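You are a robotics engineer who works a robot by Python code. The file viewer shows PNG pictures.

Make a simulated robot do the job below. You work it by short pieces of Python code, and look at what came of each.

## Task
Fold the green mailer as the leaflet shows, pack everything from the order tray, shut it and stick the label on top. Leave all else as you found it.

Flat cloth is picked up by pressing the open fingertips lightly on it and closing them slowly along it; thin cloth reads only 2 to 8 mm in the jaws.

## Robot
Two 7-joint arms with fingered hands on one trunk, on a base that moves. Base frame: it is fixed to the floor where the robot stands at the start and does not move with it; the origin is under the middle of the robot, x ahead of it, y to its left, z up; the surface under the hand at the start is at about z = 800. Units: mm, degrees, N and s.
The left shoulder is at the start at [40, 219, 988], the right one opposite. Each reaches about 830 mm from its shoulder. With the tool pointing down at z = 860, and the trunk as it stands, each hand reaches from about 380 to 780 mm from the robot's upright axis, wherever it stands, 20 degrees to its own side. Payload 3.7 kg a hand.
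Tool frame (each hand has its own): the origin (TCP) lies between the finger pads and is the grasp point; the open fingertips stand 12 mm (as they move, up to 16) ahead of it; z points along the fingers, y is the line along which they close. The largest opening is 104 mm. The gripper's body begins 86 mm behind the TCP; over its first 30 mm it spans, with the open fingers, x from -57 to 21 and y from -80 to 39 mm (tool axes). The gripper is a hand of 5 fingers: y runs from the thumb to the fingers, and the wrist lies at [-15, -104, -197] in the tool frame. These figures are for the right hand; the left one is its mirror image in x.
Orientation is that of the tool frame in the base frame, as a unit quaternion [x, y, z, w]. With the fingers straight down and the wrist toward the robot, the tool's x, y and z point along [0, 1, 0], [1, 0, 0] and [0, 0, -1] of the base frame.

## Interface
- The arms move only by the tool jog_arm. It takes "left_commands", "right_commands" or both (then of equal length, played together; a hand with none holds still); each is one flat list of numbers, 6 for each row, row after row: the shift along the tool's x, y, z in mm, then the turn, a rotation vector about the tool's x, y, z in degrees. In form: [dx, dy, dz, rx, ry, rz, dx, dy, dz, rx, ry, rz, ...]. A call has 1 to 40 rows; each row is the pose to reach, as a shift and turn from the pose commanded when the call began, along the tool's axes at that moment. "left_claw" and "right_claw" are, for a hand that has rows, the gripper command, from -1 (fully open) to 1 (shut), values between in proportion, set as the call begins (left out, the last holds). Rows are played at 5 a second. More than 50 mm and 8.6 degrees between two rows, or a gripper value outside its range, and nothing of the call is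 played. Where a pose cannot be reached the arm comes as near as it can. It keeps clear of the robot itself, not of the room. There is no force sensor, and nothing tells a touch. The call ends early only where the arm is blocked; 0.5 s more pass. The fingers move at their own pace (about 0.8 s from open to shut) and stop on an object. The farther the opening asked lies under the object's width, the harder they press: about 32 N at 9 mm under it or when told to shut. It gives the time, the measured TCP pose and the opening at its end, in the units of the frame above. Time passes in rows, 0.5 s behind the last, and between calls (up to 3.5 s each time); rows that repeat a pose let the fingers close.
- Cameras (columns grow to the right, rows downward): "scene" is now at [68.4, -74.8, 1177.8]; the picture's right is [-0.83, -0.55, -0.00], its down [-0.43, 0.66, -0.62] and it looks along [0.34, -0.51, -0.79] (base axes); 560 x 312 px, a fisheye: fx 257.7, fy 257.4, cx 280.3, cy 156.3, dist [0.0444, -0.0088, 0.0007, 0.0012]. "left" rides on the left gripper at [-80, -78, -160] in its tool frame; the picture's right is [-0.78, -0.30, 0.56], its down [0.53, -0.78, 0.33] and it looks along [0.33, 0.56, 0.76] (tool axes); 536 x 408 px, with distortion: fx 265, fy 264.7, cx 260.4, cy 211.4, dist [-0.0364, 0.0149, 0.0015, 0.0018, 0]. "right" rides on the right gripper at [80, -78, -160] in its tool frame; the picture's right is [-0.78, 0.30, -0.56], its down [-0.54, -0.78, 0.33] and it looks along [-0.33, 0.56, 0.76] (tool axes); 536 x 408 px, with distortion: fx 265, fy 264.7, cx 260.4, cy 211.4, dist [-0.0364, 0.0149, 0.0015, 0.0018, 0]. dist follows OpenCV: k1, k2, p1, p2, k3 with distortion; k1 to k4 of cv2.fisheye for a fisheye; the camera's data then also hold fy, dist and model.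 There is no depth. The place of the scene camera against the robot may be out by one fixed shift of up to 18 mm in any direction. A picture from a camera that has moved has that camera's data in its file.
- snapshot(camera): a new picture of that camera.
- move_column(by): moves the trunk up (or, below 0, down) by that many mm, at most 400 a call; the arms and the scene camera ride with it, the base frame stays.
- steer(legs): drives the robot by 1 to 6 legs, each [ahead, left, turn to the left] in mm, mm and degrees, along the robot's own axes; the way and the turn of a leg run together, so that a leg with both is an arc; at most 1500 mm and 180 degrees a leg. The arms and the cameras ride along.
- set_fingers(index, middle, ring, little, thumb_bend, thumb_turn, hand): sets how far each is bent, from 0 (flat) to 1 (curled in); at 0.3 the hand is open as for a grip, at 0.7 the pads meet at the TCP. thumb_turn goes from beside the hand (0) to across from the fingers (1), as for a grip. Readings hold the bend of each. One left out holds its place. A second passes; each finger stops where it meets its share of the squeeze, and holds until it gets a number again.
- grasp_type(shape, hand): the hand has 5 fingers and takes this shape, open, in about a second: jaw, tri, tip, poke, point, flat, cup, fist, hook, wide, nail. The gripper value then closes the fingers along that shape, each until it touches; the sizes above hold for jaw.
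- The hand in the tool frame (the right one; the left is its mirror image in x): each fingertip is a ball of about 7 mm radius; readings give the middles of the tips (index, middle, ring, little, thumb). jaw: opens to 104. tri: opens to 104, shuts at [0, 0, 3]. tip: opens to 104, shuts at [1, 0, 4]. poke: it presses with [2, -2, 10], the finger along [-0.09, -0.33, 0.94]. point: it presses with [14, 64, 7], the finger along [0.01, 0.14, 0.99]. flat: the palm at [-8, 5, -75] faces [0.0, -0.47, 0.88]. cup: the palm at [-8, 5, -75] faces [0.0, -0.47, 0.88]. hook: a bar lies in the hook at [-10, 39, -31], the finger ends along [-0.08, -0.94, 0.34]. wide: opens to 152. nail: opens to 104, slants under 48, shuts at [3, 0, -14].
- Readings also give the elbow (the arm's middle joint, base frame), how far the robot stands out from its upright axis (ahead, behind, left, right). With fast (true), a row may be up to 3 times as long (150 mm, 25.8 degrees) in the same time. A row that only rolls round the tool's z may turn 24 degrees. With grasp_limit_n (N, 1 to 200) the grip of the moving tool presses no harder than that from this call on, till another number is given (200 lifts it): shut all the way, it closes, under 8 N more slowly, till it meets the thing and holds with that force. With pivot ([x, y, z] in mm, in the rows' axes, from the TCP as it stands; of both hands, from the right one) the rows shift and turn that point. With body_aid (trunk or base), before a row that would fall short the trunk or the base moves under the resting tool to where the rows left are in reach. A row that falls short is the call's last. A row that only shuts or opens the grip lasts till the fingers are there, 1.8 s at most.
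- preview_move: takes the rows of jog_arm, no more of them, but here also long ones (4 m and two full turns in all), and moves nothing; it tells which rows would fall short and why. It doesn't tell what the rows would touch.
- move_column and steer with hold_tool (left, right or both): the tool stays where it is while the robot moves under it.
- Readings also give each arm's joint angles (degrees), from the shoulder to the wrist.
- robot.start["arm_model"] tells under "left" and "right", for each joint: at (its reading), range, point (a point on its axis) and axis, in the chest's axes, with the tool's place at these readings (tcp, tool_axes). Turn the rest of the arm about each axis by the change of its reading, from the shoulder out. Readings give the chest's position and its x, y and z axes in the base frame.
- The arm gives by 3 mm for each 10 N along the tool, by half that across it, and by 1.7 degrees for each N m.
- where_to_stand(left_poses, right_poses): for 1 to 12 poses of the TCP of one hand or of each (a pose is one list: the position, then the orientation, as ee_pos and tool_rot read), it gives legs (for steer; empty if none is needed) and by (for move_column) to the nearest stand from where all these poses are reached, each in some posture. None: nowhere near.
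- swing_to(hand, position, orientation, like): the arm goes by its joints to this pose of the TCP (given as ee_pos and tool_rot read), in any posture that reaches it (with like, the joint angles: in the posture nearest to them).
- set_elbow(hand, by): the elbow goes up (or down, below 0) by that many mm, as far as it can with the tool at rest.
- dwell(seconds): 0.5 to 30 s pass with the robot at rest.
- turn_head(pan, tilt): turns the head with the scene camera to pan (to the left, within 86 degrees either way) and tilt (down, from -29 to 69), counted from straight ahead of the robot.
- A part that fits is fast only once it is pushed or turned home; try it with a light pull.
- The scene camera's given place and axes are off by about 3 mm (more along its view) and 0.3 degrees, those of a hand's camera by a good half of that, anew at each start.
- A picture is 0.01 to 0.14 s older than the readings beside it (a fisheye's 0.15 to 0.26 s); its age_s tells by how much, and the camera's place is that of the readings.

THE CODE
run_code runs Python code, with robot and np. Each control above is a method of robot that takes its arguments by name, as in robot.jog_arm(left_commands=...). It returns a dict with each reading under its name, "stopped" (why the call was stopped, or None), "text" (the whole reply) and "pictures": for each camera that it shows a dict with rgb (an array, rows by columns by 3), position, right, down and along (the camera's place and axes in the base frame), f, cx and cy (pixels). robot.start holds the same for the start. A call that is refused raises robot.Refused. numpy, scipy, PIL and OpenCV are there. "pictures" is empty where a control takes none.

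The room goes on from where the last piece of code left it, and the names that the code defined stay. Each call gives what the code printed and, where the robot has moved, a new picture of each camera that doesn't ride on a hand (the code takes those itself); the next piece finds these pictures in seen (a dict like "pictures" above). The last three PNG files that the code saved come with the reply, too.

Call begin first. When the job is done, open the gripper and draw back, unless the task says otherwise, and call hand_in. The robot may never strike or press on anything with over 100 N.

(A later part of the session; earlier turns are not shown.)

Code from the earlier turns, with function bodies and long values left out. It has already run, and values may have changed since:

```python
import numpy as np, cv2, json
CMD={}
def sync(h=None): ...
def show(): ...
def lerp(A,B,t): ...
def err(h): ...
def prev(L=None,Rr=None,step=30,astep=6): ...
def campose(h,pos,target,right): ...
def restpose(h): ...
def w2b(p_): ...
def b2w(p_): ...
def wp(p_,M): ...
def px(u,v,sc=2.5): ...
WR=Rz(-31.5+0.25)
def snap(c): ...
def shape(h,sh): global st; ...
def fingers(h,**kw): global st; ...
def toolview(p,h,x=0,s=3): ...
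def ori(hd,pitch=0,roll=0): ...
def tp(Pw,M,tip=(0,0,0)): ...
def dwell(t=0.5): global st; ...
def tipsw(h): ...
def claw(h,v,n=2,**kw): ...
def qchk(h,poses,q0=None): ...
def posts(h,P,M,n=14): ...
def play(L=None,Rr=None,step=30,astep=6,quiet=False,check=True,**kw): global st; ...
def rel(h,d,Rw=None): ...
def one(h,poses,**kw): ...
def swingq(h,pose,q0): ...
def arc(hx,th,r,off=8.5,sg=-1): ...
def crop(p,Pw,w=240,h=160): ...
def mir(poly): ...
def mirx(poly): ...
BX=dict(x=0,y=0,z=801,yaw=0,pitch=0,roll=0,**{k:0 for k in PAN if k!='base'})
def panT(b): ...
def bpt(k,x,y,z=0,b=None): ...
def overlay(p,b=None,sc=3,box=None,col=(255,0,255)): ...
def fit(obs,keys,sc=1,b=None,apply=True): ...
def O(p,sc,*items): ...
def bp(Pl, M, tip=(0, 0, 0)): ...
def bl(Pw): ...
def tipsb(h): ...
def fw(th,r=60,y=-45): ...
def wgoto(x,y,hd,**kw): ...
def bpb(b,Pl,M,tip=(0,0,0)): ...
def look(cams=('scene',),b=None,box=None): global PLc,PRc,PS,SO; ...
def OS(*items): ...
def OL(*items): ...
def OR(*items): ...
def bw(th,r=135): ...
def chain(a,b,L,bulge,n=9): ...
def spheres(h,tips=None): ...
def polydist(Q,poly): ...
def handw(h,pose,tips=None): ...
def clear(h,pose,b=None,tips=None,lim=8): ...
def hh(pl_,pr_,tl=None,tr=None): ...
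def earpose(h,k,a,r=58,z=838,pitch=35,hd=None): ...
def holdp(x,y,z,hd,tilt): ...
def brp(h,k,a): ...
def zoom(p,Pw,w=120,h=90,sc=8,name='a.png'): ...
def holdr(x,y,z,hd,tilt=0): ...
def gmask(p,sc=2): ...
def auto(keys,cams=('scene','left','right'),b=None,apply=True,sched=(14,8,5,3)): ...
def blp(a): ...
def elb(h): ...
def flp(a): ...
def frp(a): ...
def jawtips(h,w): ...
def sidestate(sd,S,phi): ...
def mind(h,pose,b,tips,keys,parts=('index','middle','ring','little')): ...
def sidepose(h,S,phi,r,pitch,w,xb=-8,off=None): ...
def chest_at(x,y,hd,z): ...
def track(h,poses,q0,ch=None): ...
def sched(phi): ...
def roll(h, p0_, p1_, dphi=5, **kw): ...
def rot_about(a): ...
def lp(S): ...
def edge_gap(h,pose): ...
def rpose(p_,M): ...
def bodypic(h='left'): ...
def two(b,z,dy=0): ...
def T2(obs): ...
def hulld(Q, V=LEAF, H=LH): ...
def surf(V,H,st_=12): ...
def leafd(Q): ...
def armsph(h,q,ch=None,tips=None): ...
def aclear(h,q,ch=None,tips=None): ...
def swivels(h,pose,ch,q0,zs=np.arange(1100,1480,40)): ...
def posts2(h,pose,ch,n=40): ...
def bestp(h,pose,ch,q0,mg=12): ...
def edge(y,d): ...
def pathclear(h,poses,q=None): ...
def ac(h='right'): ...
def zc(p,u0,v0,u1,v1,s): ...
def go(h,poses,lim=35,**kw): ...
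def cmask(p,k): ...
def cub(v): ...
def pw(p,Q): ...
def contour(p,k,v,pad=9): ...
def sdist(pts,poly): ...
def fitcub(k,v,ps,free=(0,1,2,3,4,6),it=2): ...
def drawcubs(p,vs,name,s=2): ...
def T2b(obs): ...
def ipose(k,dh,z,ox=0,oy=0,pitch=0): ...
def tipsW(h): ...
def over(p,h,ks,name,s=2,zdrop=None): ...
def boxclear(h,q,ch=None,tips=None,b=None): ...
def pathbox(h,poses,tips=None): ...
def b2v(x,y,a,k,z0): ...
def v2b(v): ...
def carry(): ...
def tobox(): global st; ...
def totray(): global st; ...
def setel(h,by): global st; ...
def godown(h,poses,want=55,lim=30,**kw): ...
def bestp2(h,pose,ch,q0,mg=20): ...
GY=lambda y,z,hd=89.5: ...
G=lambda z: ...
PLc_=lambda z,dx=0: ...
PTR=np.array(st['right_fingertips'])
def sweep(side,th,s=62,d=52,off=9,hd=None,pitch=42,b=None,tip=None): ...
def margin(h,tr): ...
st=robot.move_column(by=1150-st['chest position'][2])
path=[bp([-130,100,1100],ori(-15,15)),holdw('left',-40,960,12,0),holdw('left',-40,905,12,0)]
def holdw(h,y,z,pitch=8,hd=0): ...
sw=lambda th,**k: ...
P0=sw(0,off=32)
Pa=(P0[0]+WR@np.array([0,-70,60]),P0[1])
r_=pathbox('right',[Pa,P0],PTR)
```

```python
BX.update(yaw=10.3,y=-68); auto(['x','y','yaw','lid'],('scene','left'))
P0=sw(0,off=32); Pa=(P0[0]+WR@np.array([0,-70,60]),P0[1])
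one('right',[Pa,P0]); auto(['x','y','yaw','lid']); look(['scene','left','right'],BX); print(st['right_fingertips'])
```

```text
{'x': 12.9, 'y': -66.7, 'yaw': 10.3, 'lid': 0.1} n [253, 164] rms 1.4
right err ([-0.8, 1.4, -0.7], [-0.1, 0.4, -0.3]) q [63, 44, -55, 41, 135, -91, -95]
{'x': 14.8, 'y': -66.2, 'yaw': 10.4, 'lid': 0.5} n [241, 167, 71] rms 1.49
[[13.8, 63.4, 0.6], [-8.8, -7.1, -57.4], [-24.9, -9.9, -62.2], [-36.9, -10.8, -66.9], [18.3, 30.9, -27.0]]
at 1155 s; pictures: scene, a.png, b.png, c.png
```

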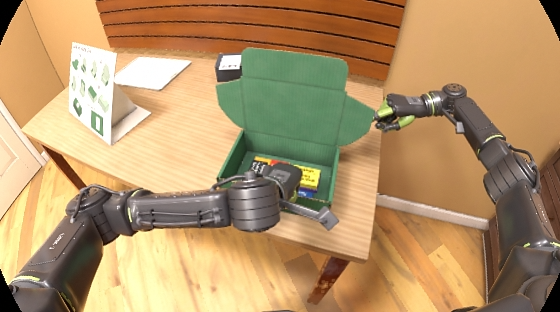

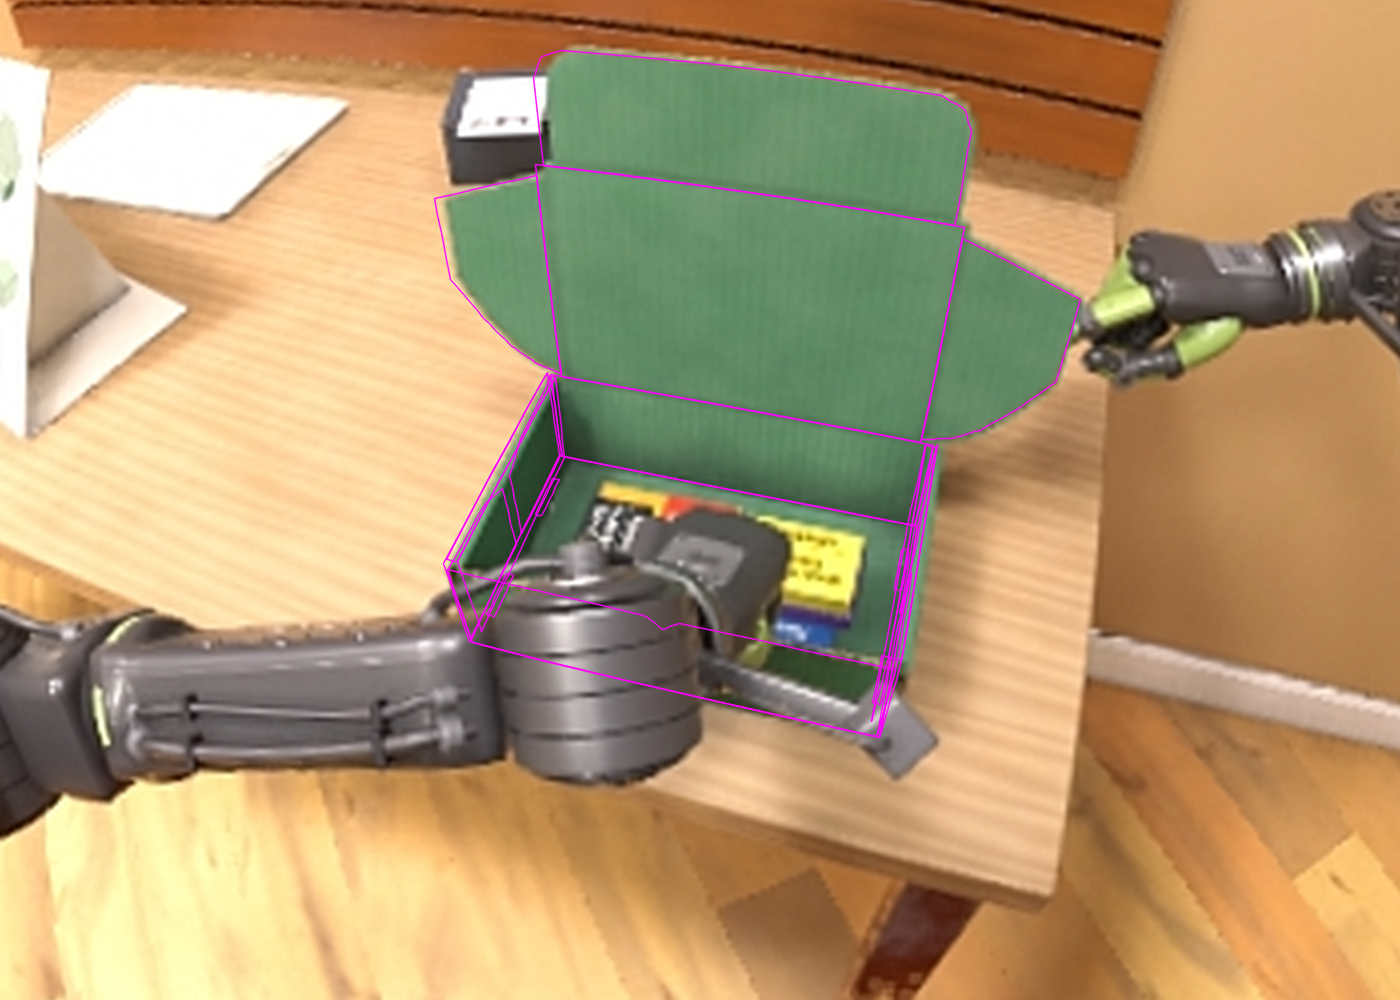

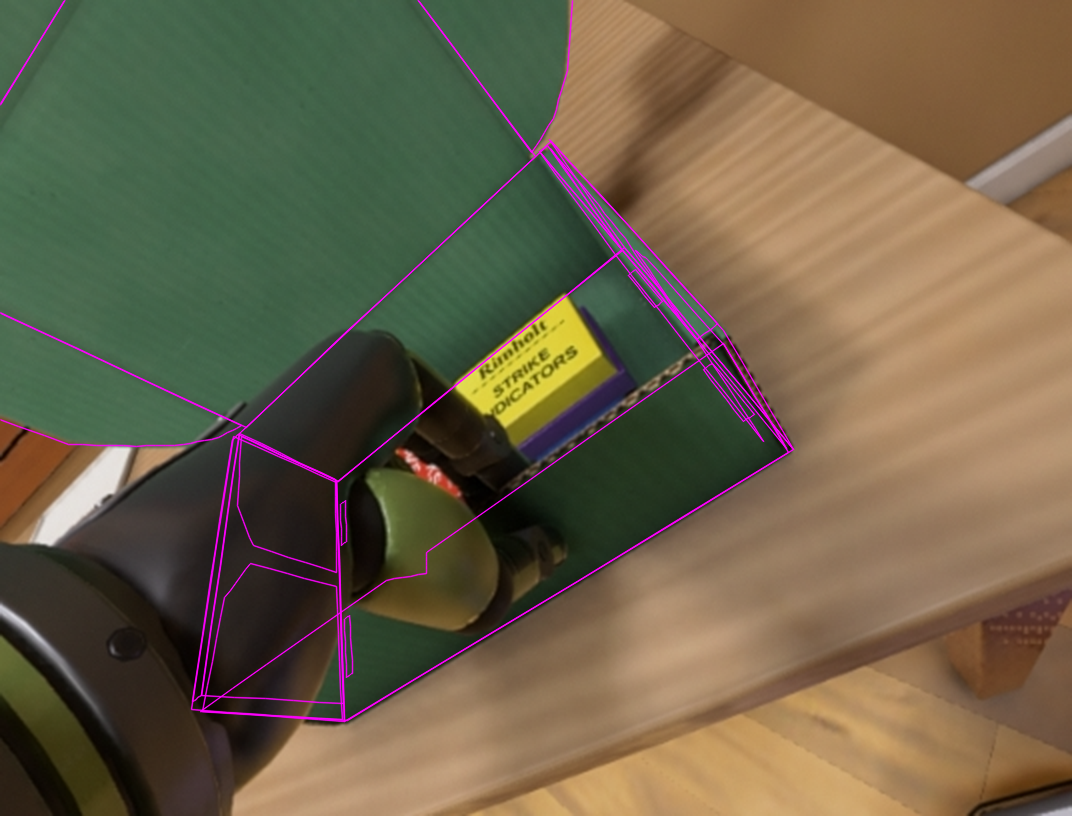

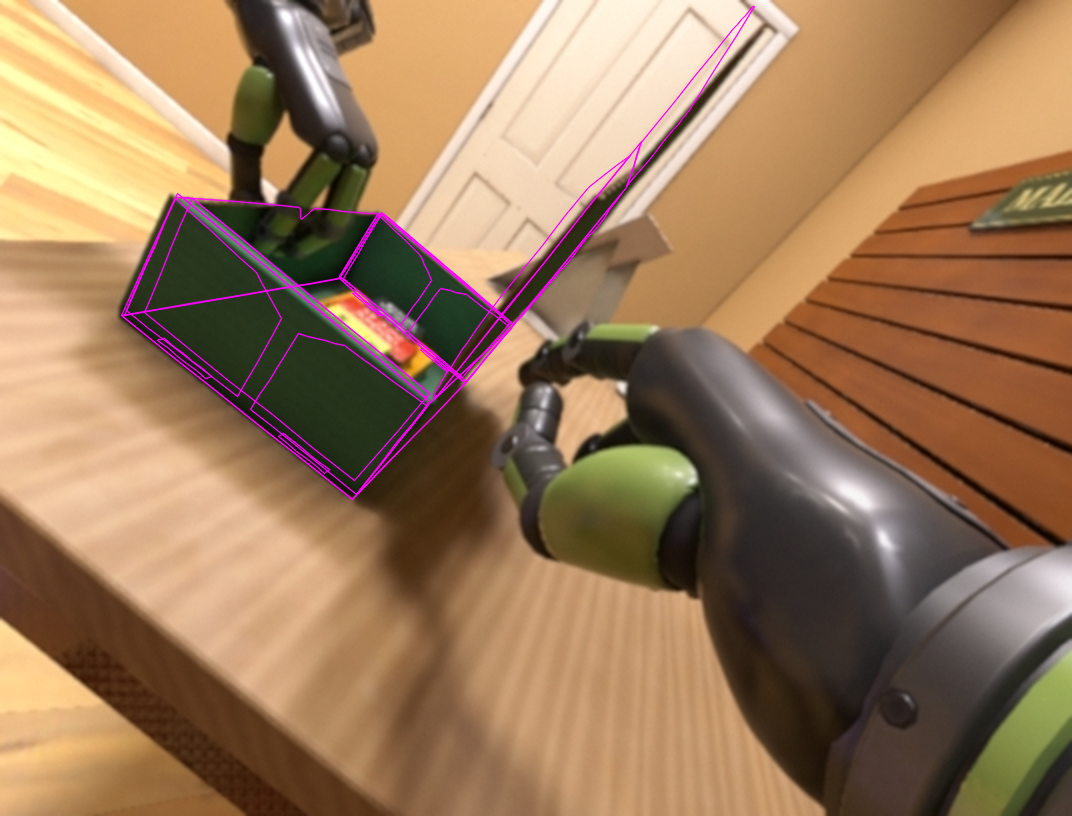

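```python
BX.update(lid=-1,y=-67)
PTR=np.array(st['right_fingertips'])
one('right',[sw(0,off=14)],step=12); one('right',[sw(t) for t in range(0,41,5)],step=8)
BX['DR']=35; auto(['x','y','yaw','lid','DR']); look(['scene','left','right'],BX); print(st['right_fingertips'][0],err('left'))
```

```text
right err ([-2.0, 1.5, -0.5], [-0.1, 0.3, -0.0]) q [60, 47, -54, 48, 136, -88, -93]
right err ([-1.1, 1.2, -0.8], [0.0, 0.1, -0.3]) q [47, 63, -52, 80, 142, -64, -85]
{'x': 14.6, 'y': -66.1, 'yaw': 10.5, 'lid': 11.1, 'DR': 22.6} n [250, 168, 181] rms 1.34
[13.7, 59.8, 0.0] ([2.1, 1.2, 1.2], [-0.2, -0.2, -0.2])
at 1159 s; pictures: scene, a.png, b.png, c.png
```

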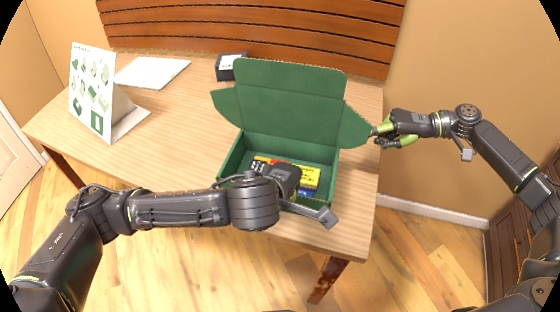

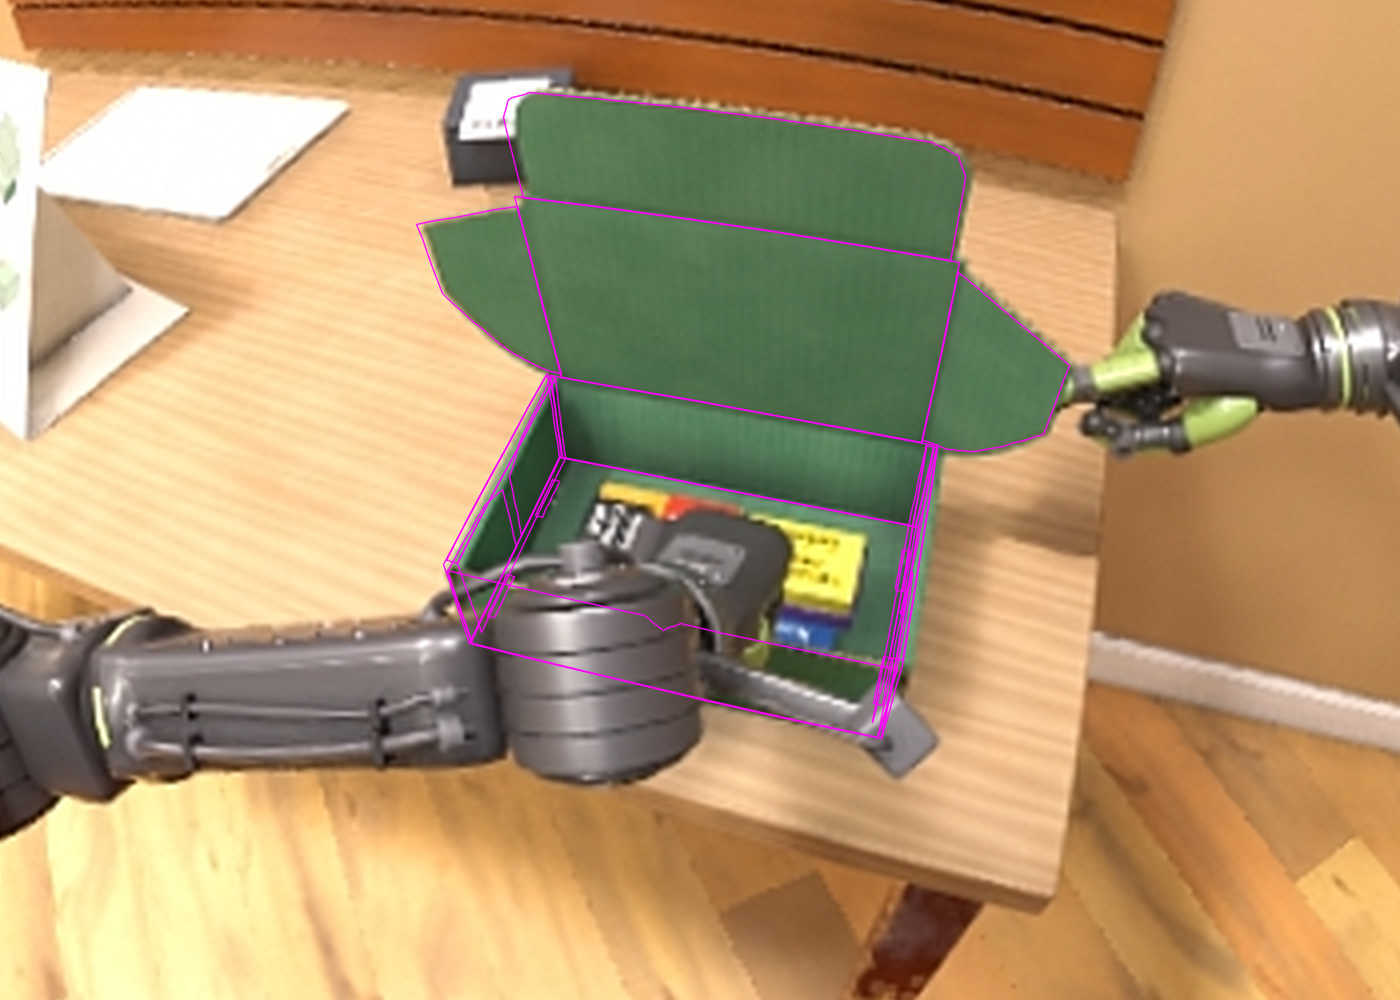

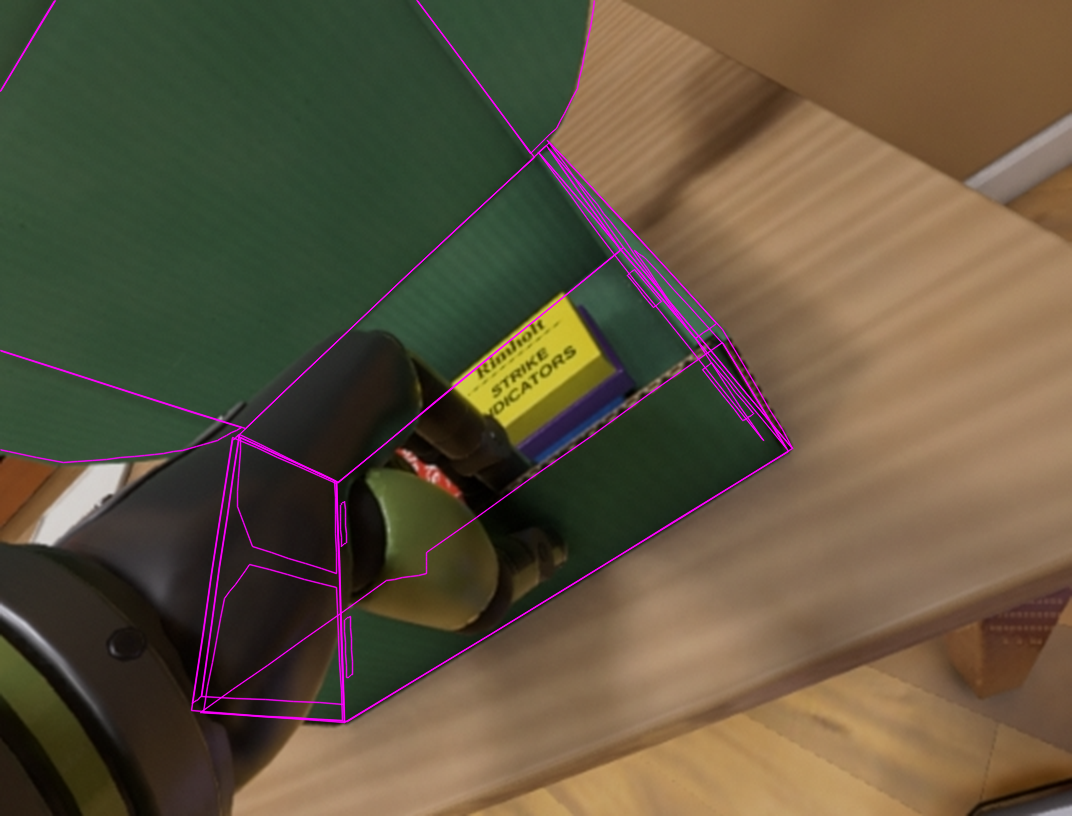

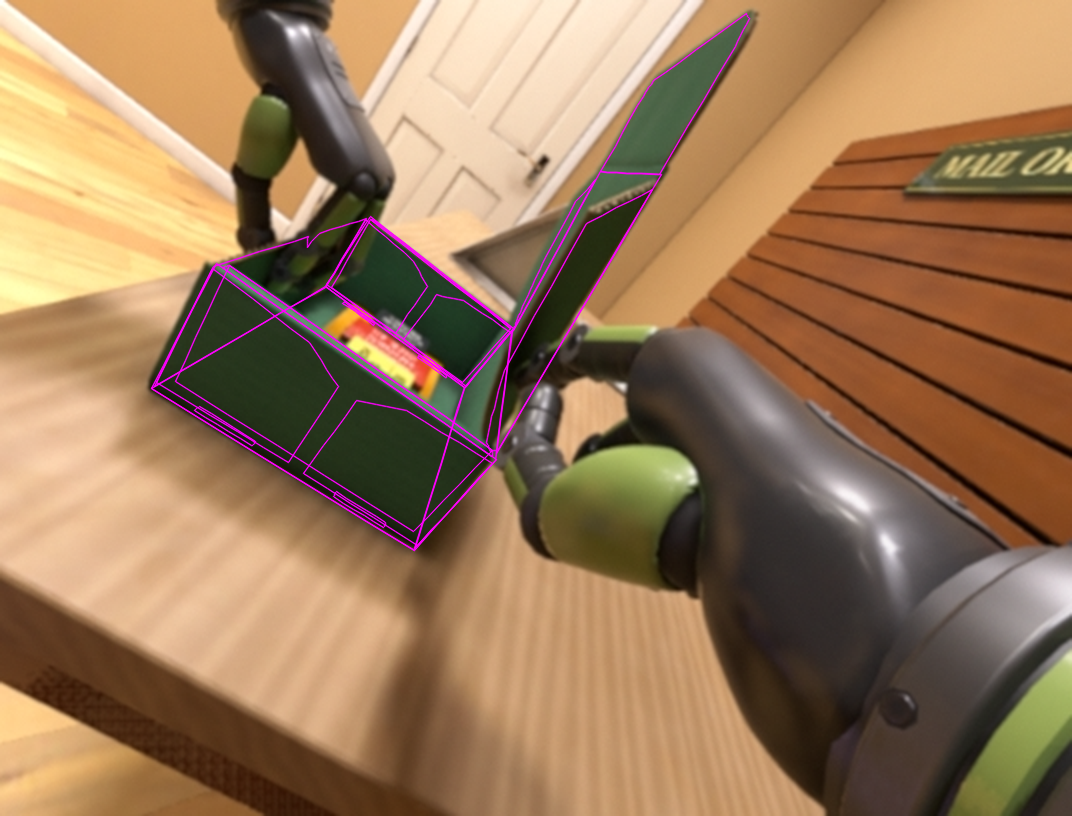

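```python
def lidof(th): return -1+13*np.cos(np.radians(th))
def sw(th,lid=None,**k): return sweep('R',th,pitch=32,b=dict(BX,lid=lidof(th) if lid is None else lid),**k)[0]
print(bl(b2w(CMD['right'][0]+CMD['right'][1]@PTR[0])).round(1),bl(b2w(sw(25)[0]+sw(25)[1]@PTR[0])).round(1))
one('right',[sw(t) for t in range(32,66,5)],step=8)
BX.update(DR=58,lid=7); auto(['x','y','yaw','lid','DR'])
one('right',[sw(t) for t in range(67,101,5)],step=8)
BX.update(DR=93,lid=0); auto(['x','y','yaw','lid','DR']); look(['scene','left','right'],BX); print(st['right_fingertips'][0],err('left'))
```

```text
[  57.5 -164.6  941.6] [  58.  -168.9  937.4]
right err ([-0.8, 0.6, -2.1], [0.1, 0.4, -0.1]) q [41, 69, -51, 92, 143, -51, -82]
{'x': 14.8, 'y': -66.0, 'yaw': 10.6, 'lid': 12.4, 'DR': 54.8} n [243, 163, 143] rms 1.24
right err ([-1.1, 1.4, -2.4], [0.1, 0.0, -0.2]) q [40, 72, -53, 104, 137, -34, -72]
{'x': 14.7, 'y': -63.3, 'yaw': 11.4, 'lid': 3.7, 'DR': 93.8} n [264, 172, 189] rms 1.57
[13.8, 62.6, 0.4] ([3.7, 2.0, 1.8], [-0.2, -0.3, -0.2])
at 1162 s; pictures: scene, a.png, b.png, c.png
```

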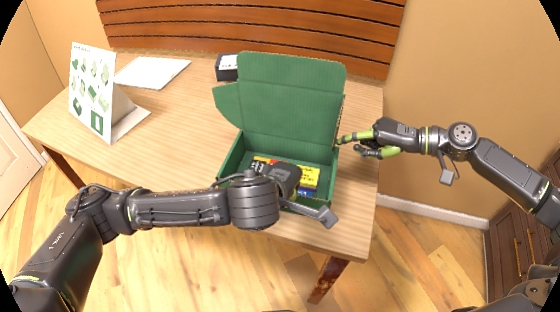

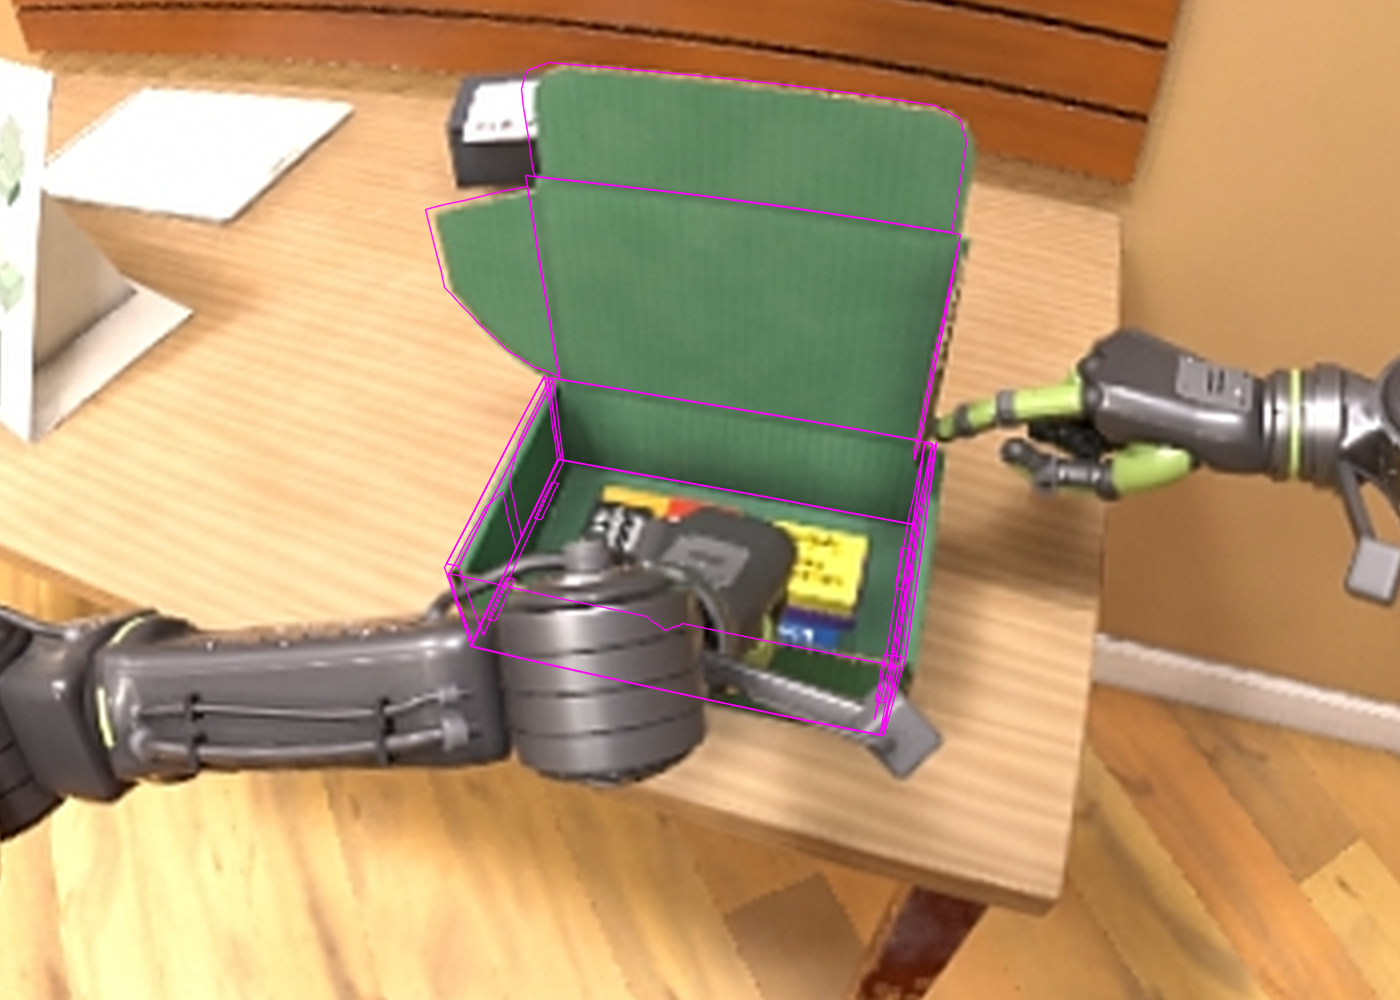

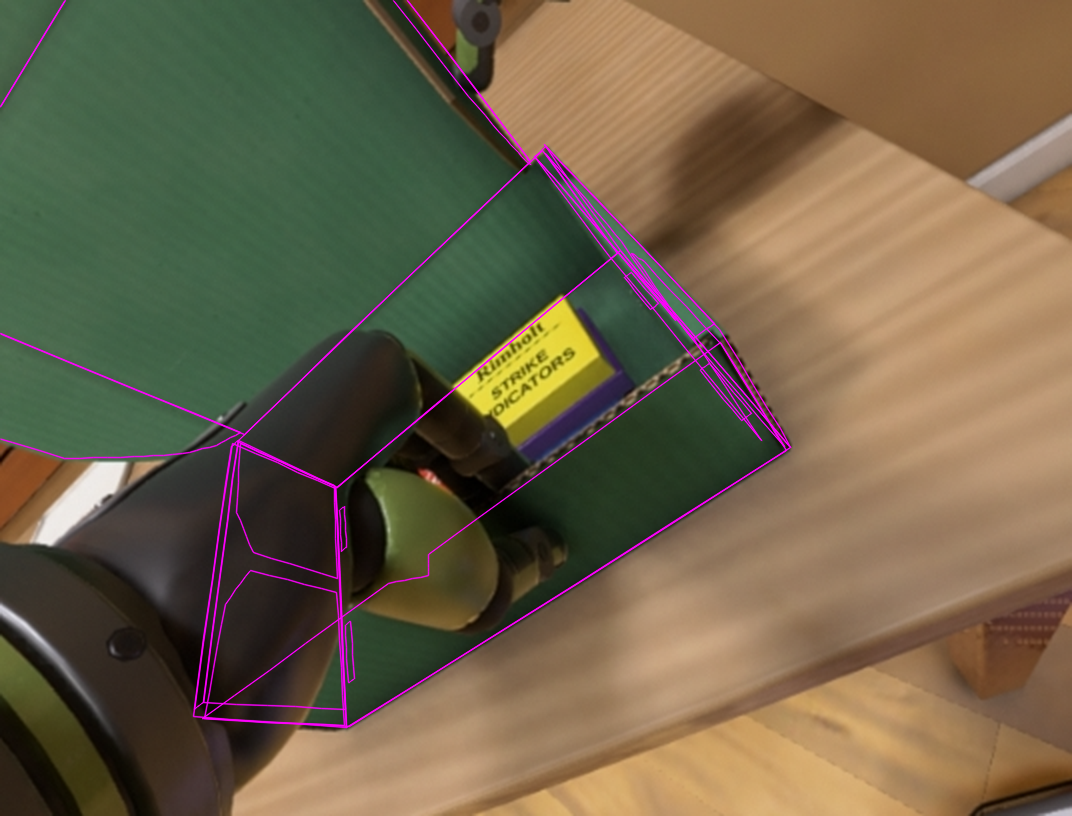

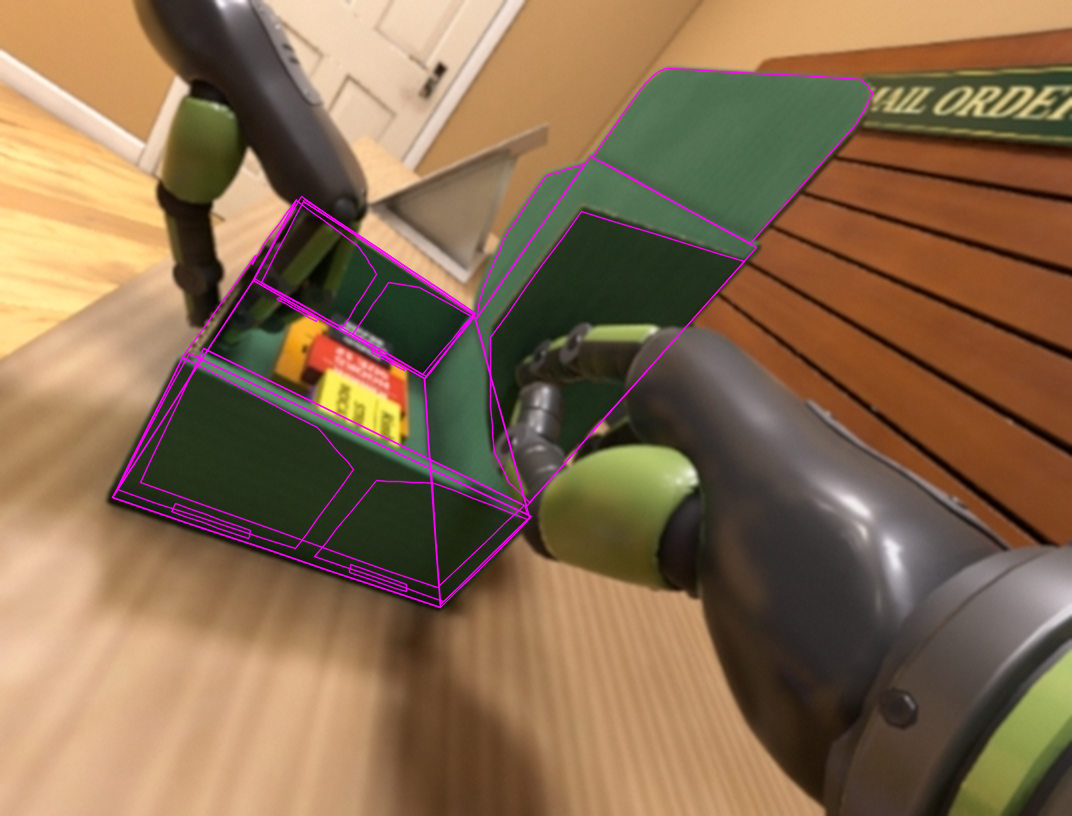

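```python
one('left',[rel('left',[0,0,-1.5])])
def lidof(th): return 4+11*np.cos(np.radians(th))
one('right',[sw(t) for t in range(100,126,5)],step=8)
BX.update(DR=122,lid=-2); auto(['x','y','yaw','lid','DR'])
one('right',[sw(t) for t in range(130,146,5)],step=8)
BX.update(DR=140,lid=-5); auto(['x','y','yaw','lid','DR']); look(['scene','left','right'],BX); print(st['right_fingertips'][0],err('left'))
```

```text
left err ([3.7, 2.0, 3.1], [-0.2, -0.2, -0.2]) q [57, 19, -82, 120, 18, -86, 70]
right err ([-2.1, 1.7, -0.2], [0.3, -0.1, 0.2]) q [44, 70, -60, 109, 126, -23, -58]
{'x': 14.6, 'y': -63.6, 'yaw': 11.1, 'lid': 1.8, 'DR': 122.0} n [251, 169, 156] rms 1.65
right err ([-2.0, 2.2, -1.0], [0.4, -0.1, -0.0]) q [55, 70, -73, 111, 113, -13, -42]
{'x': 12.7, 'y': -62.3, 'yaw': 13.6, 'lid': -6.0, 'DR': 140.0} n [237, 185, 261] rms 1.67
[12.5, 62.3, -0.1] ([3.8, -0.1, 3.3], [-0.3, -0.2, -0.1])
at 1166 s; pictures: scene, a.png, b.png, c.png
```

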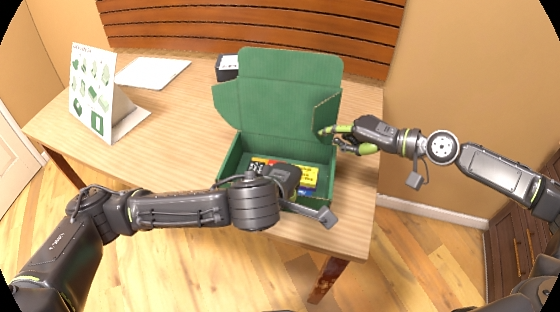

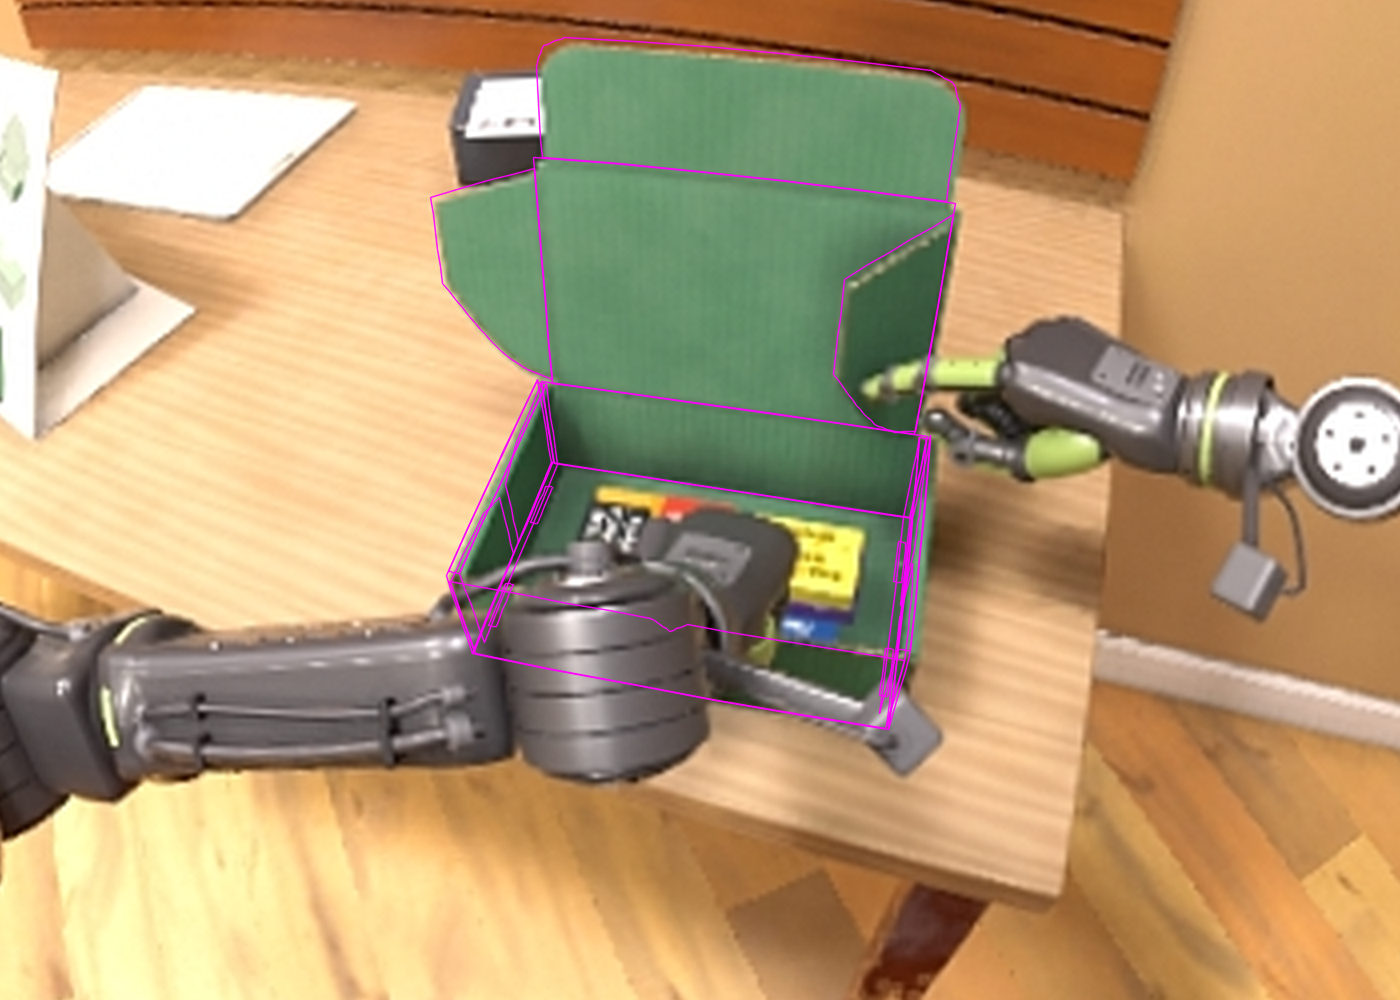

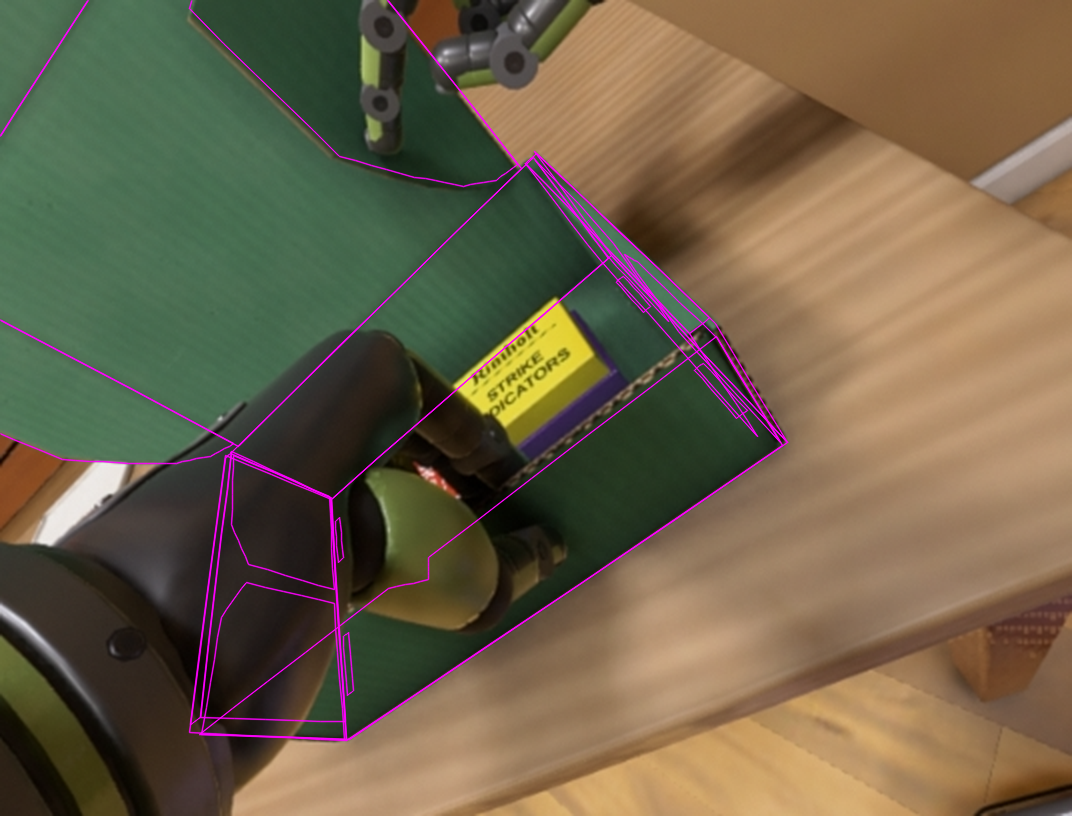

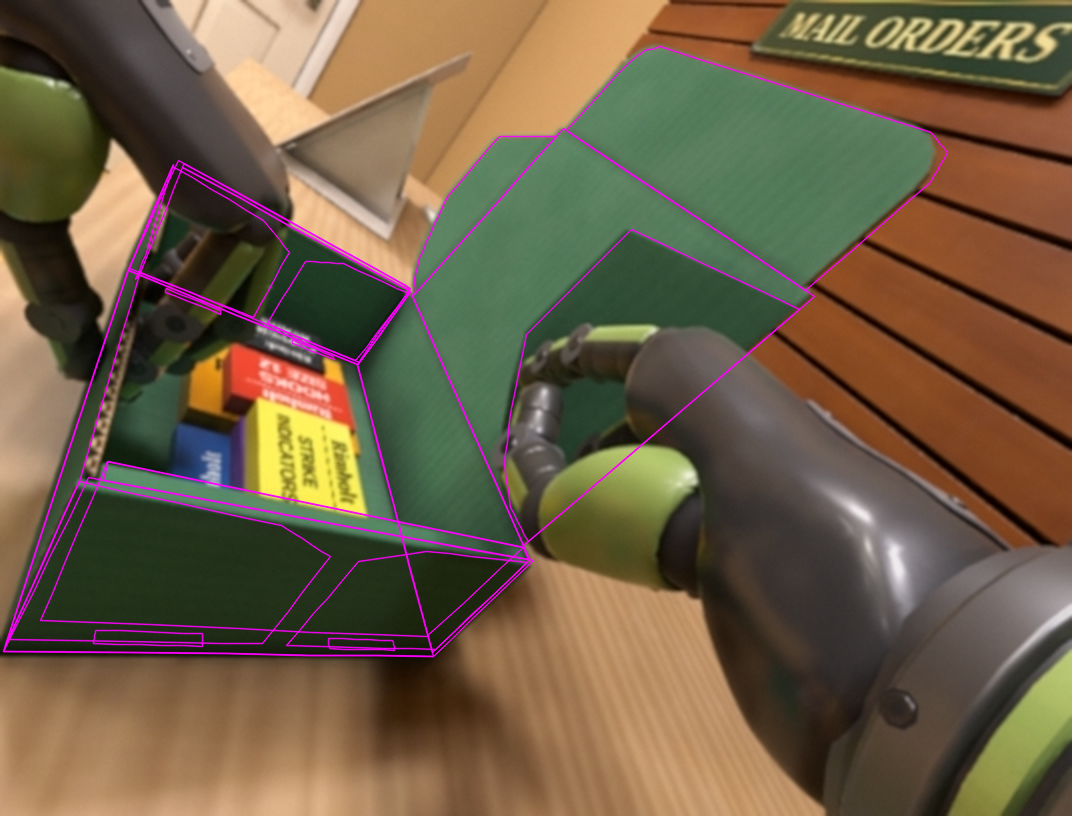

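```python
one('right',[sw(144,lid=-6.5,d=54)],step=5)
one('right',[sw(t) for t in range(135,74,-10)],step=10); one('right',[sw(75,off=45)]); dwell(2)
BX.update(DR=98,lid=1); auto(['x','y','yaw','lid','DR']); look(['scene','left','right'],BX)
```

```text
right err ([-0.9, 0.9, -0.6], [0.3, -0.2, -0.0]) q [52, 68, -68, 108, 119, -17, -49]
right err ([-2.6, 2.4, -0.8], [0.1, 0.4, -0.1]) q [41, 67, -52, 93, 141, -49, -80]
right err ([-1.6, 0.2, -2.4], [0.1, 0.4, -0.1]) q [40, 69, -50, 89, 144, -55, -84]
{'x': 14.2, 'y': -62.2, 'yaw': 13.4, 'lid': -5.2, 'DR': 101.9} n [223, 166, 182] rms 1.31
at 1171 s; pictures: scene, a.png, b.png, c.png
```

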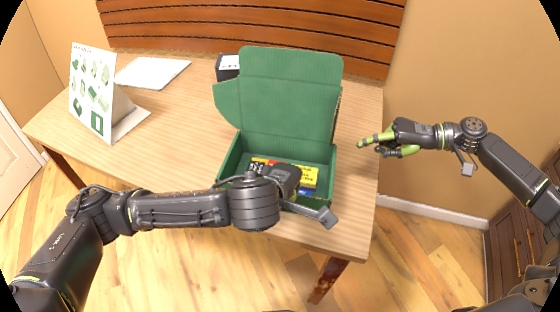

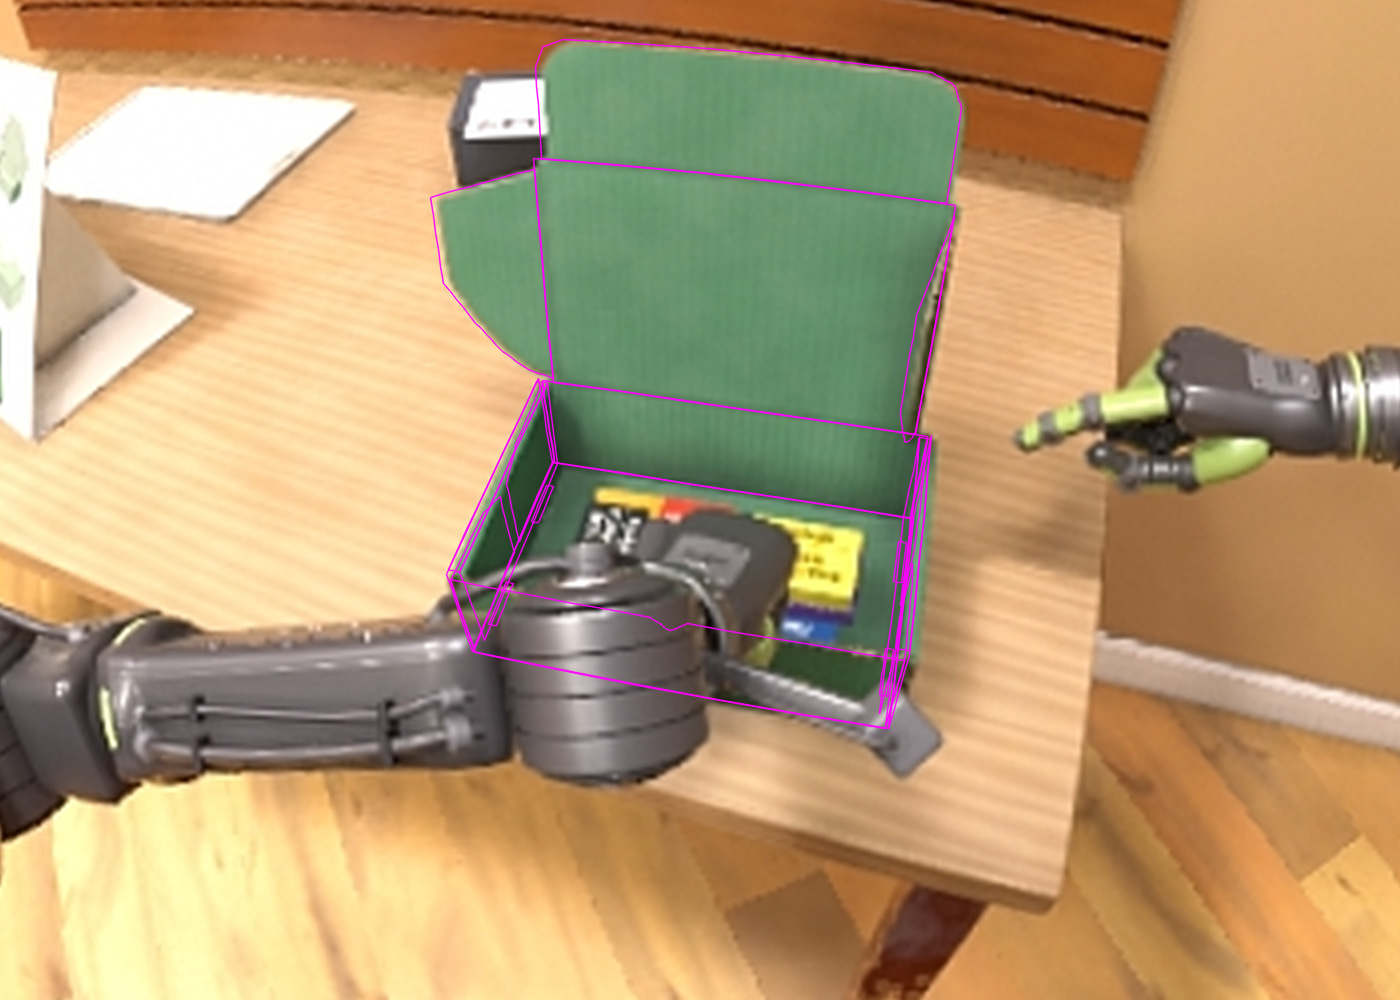

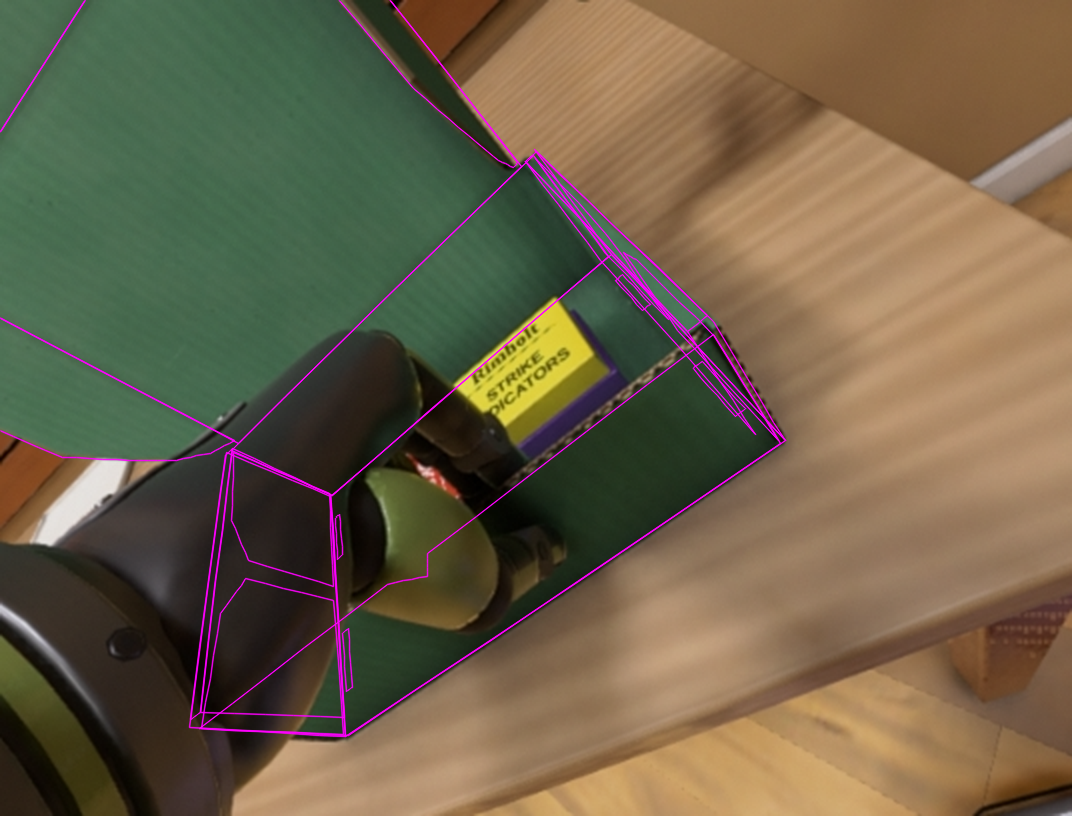

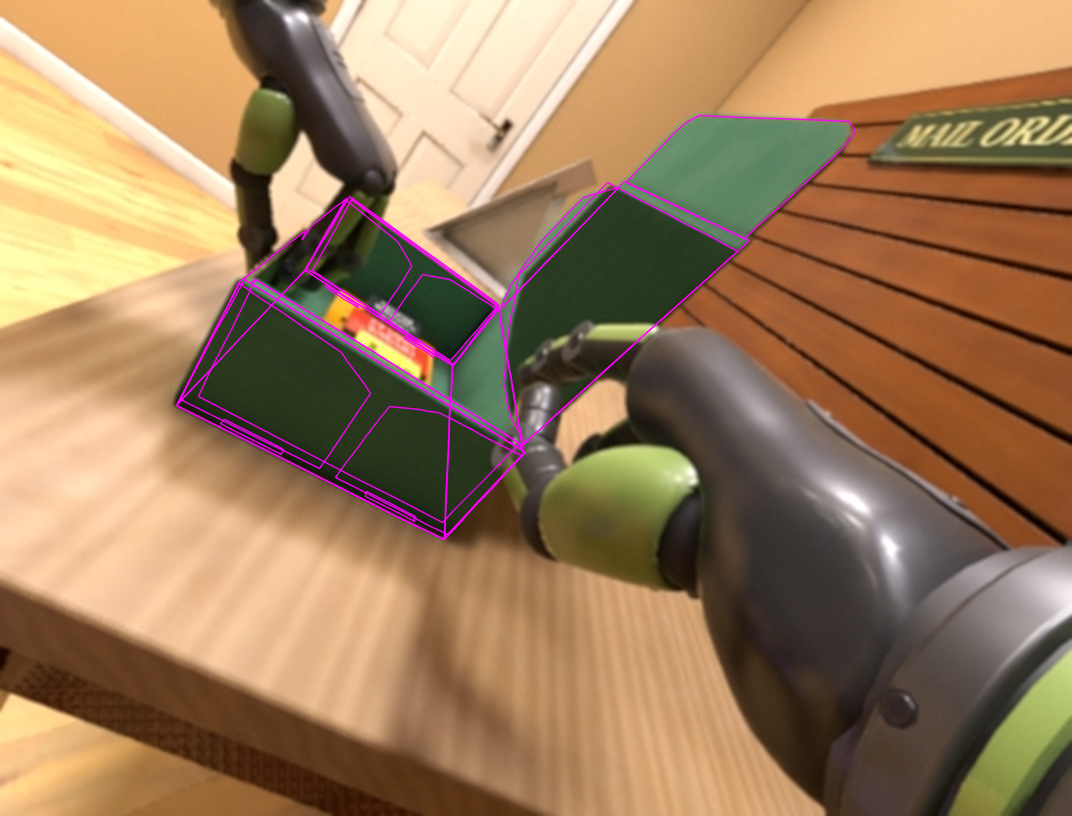

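```python
BX['DR']=99
one('left',[rel('left',[0,0,4.5])]); claw('left',1-36/52,4)
play([rel('left',[0,0,50])],[rel('right',[-20,-60,40])],step=15)
play([bp([-130,60,1080],ori(-15,15)),rpose([350,400,1150],ori(-40,15))],[bp([-60,-300,1080],ori(60,20)),rpose([380,-330,1150],ori(25,15))])
wgoto(-477,-28,-9); st=robot.turn_head(pan=5,tilt=48); show()
shape('left','point'); shape('right','jaw'); claw('right',1-36/52,3); PTL=np.array(st['left_fingertips']); print(PTL)
path=[bp([-130,-80,1100],ori(15,15)),holdw('right',40,960,12,0),holdw('right',40,905,8,0)]
r_=pathbox('right',path+[holdw('right',40,853)]); print(min(r_),r_[-1])
one('right',path); auto(['x','y','yaw','lid'],('scene','right')); look(['scene','right'],BX)
```

```text
left err ([1.7, 1.5, -1.6], [-0.2, 0.0, -0.1]) q [57, 19, -82, 120, 18, -86, 70]
left err ([2.2, 0.3, -2.9], [-0.1, 0.1, 0.1]) q [62, 18, -78, 123, 25, -92, 69]
right err ([-0.3, 2.3, -2.9], [0.2, 0.4, -0.1]) q [34, 82, -45, 95, 154, -57, -88]
left err ([3.4, 0.8, -1.4], [-0.0, -0.0, -0.2]) q [65, 107, -40, 108, 133, -67, -33]
right err ([0.2, 0.5, -1.8], [0.0, 0.2, 0.4]) q [30, 128, -18, 123, 139, -35, -16]
base [-152.6, -107.7, -40.2] None
W [-480.  -26.    0.] -9.0
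left [376.4, -27.9, 1148.9] [0.988, 0.085, 0.011, 0.131] w 36.9 q [64.8, 107.0, -39.8, 108.3, 133.1, -67.2, -32.6] elb [171.0, 313.3, 1198.3]
right [-70.9, -604.3, 1147.9] [0.786, 0.605, 0.079, 0.1] w 96.1 q [29.5, 127.7, -17.9, 123.4, 138.7, -34.8, -16.0] elb [-483.2, -445.1, 1323.4]
t 1185.3 base [-152.6, -107.7, -40.1] chest [-149.2, -108.0, 1149.2] stopped None
[[-13.6  63.3  -0.6]
 [ 10.4  -7.  -58.5]
 [ 25.2 -10.1 -62.3]
 [ 37.4 -10.3 -66.8]
 [-16.7  30.3 -26.9]]
(((37, 'F', 'ringT'), 215), 129.8, [-60, 141, 41, 134, 21, -30, 112]) (((37, 'F', 'ringT'), 215), 129.8, [-60, 141, 41, 134, 21, -30, 112])
right err ([-0.7, 0.9, -0.5], [0.0, 0.0, -0.0]) q [60, 18, -76, 124, 24, -94, 68]
{'x': 9.0, 'y': -61.5, 'yaw': 14.2, 'lid': -5.9} n [291, 204] rms 1.3
at 1196 s; pictures: scene, a.png, b.png
```

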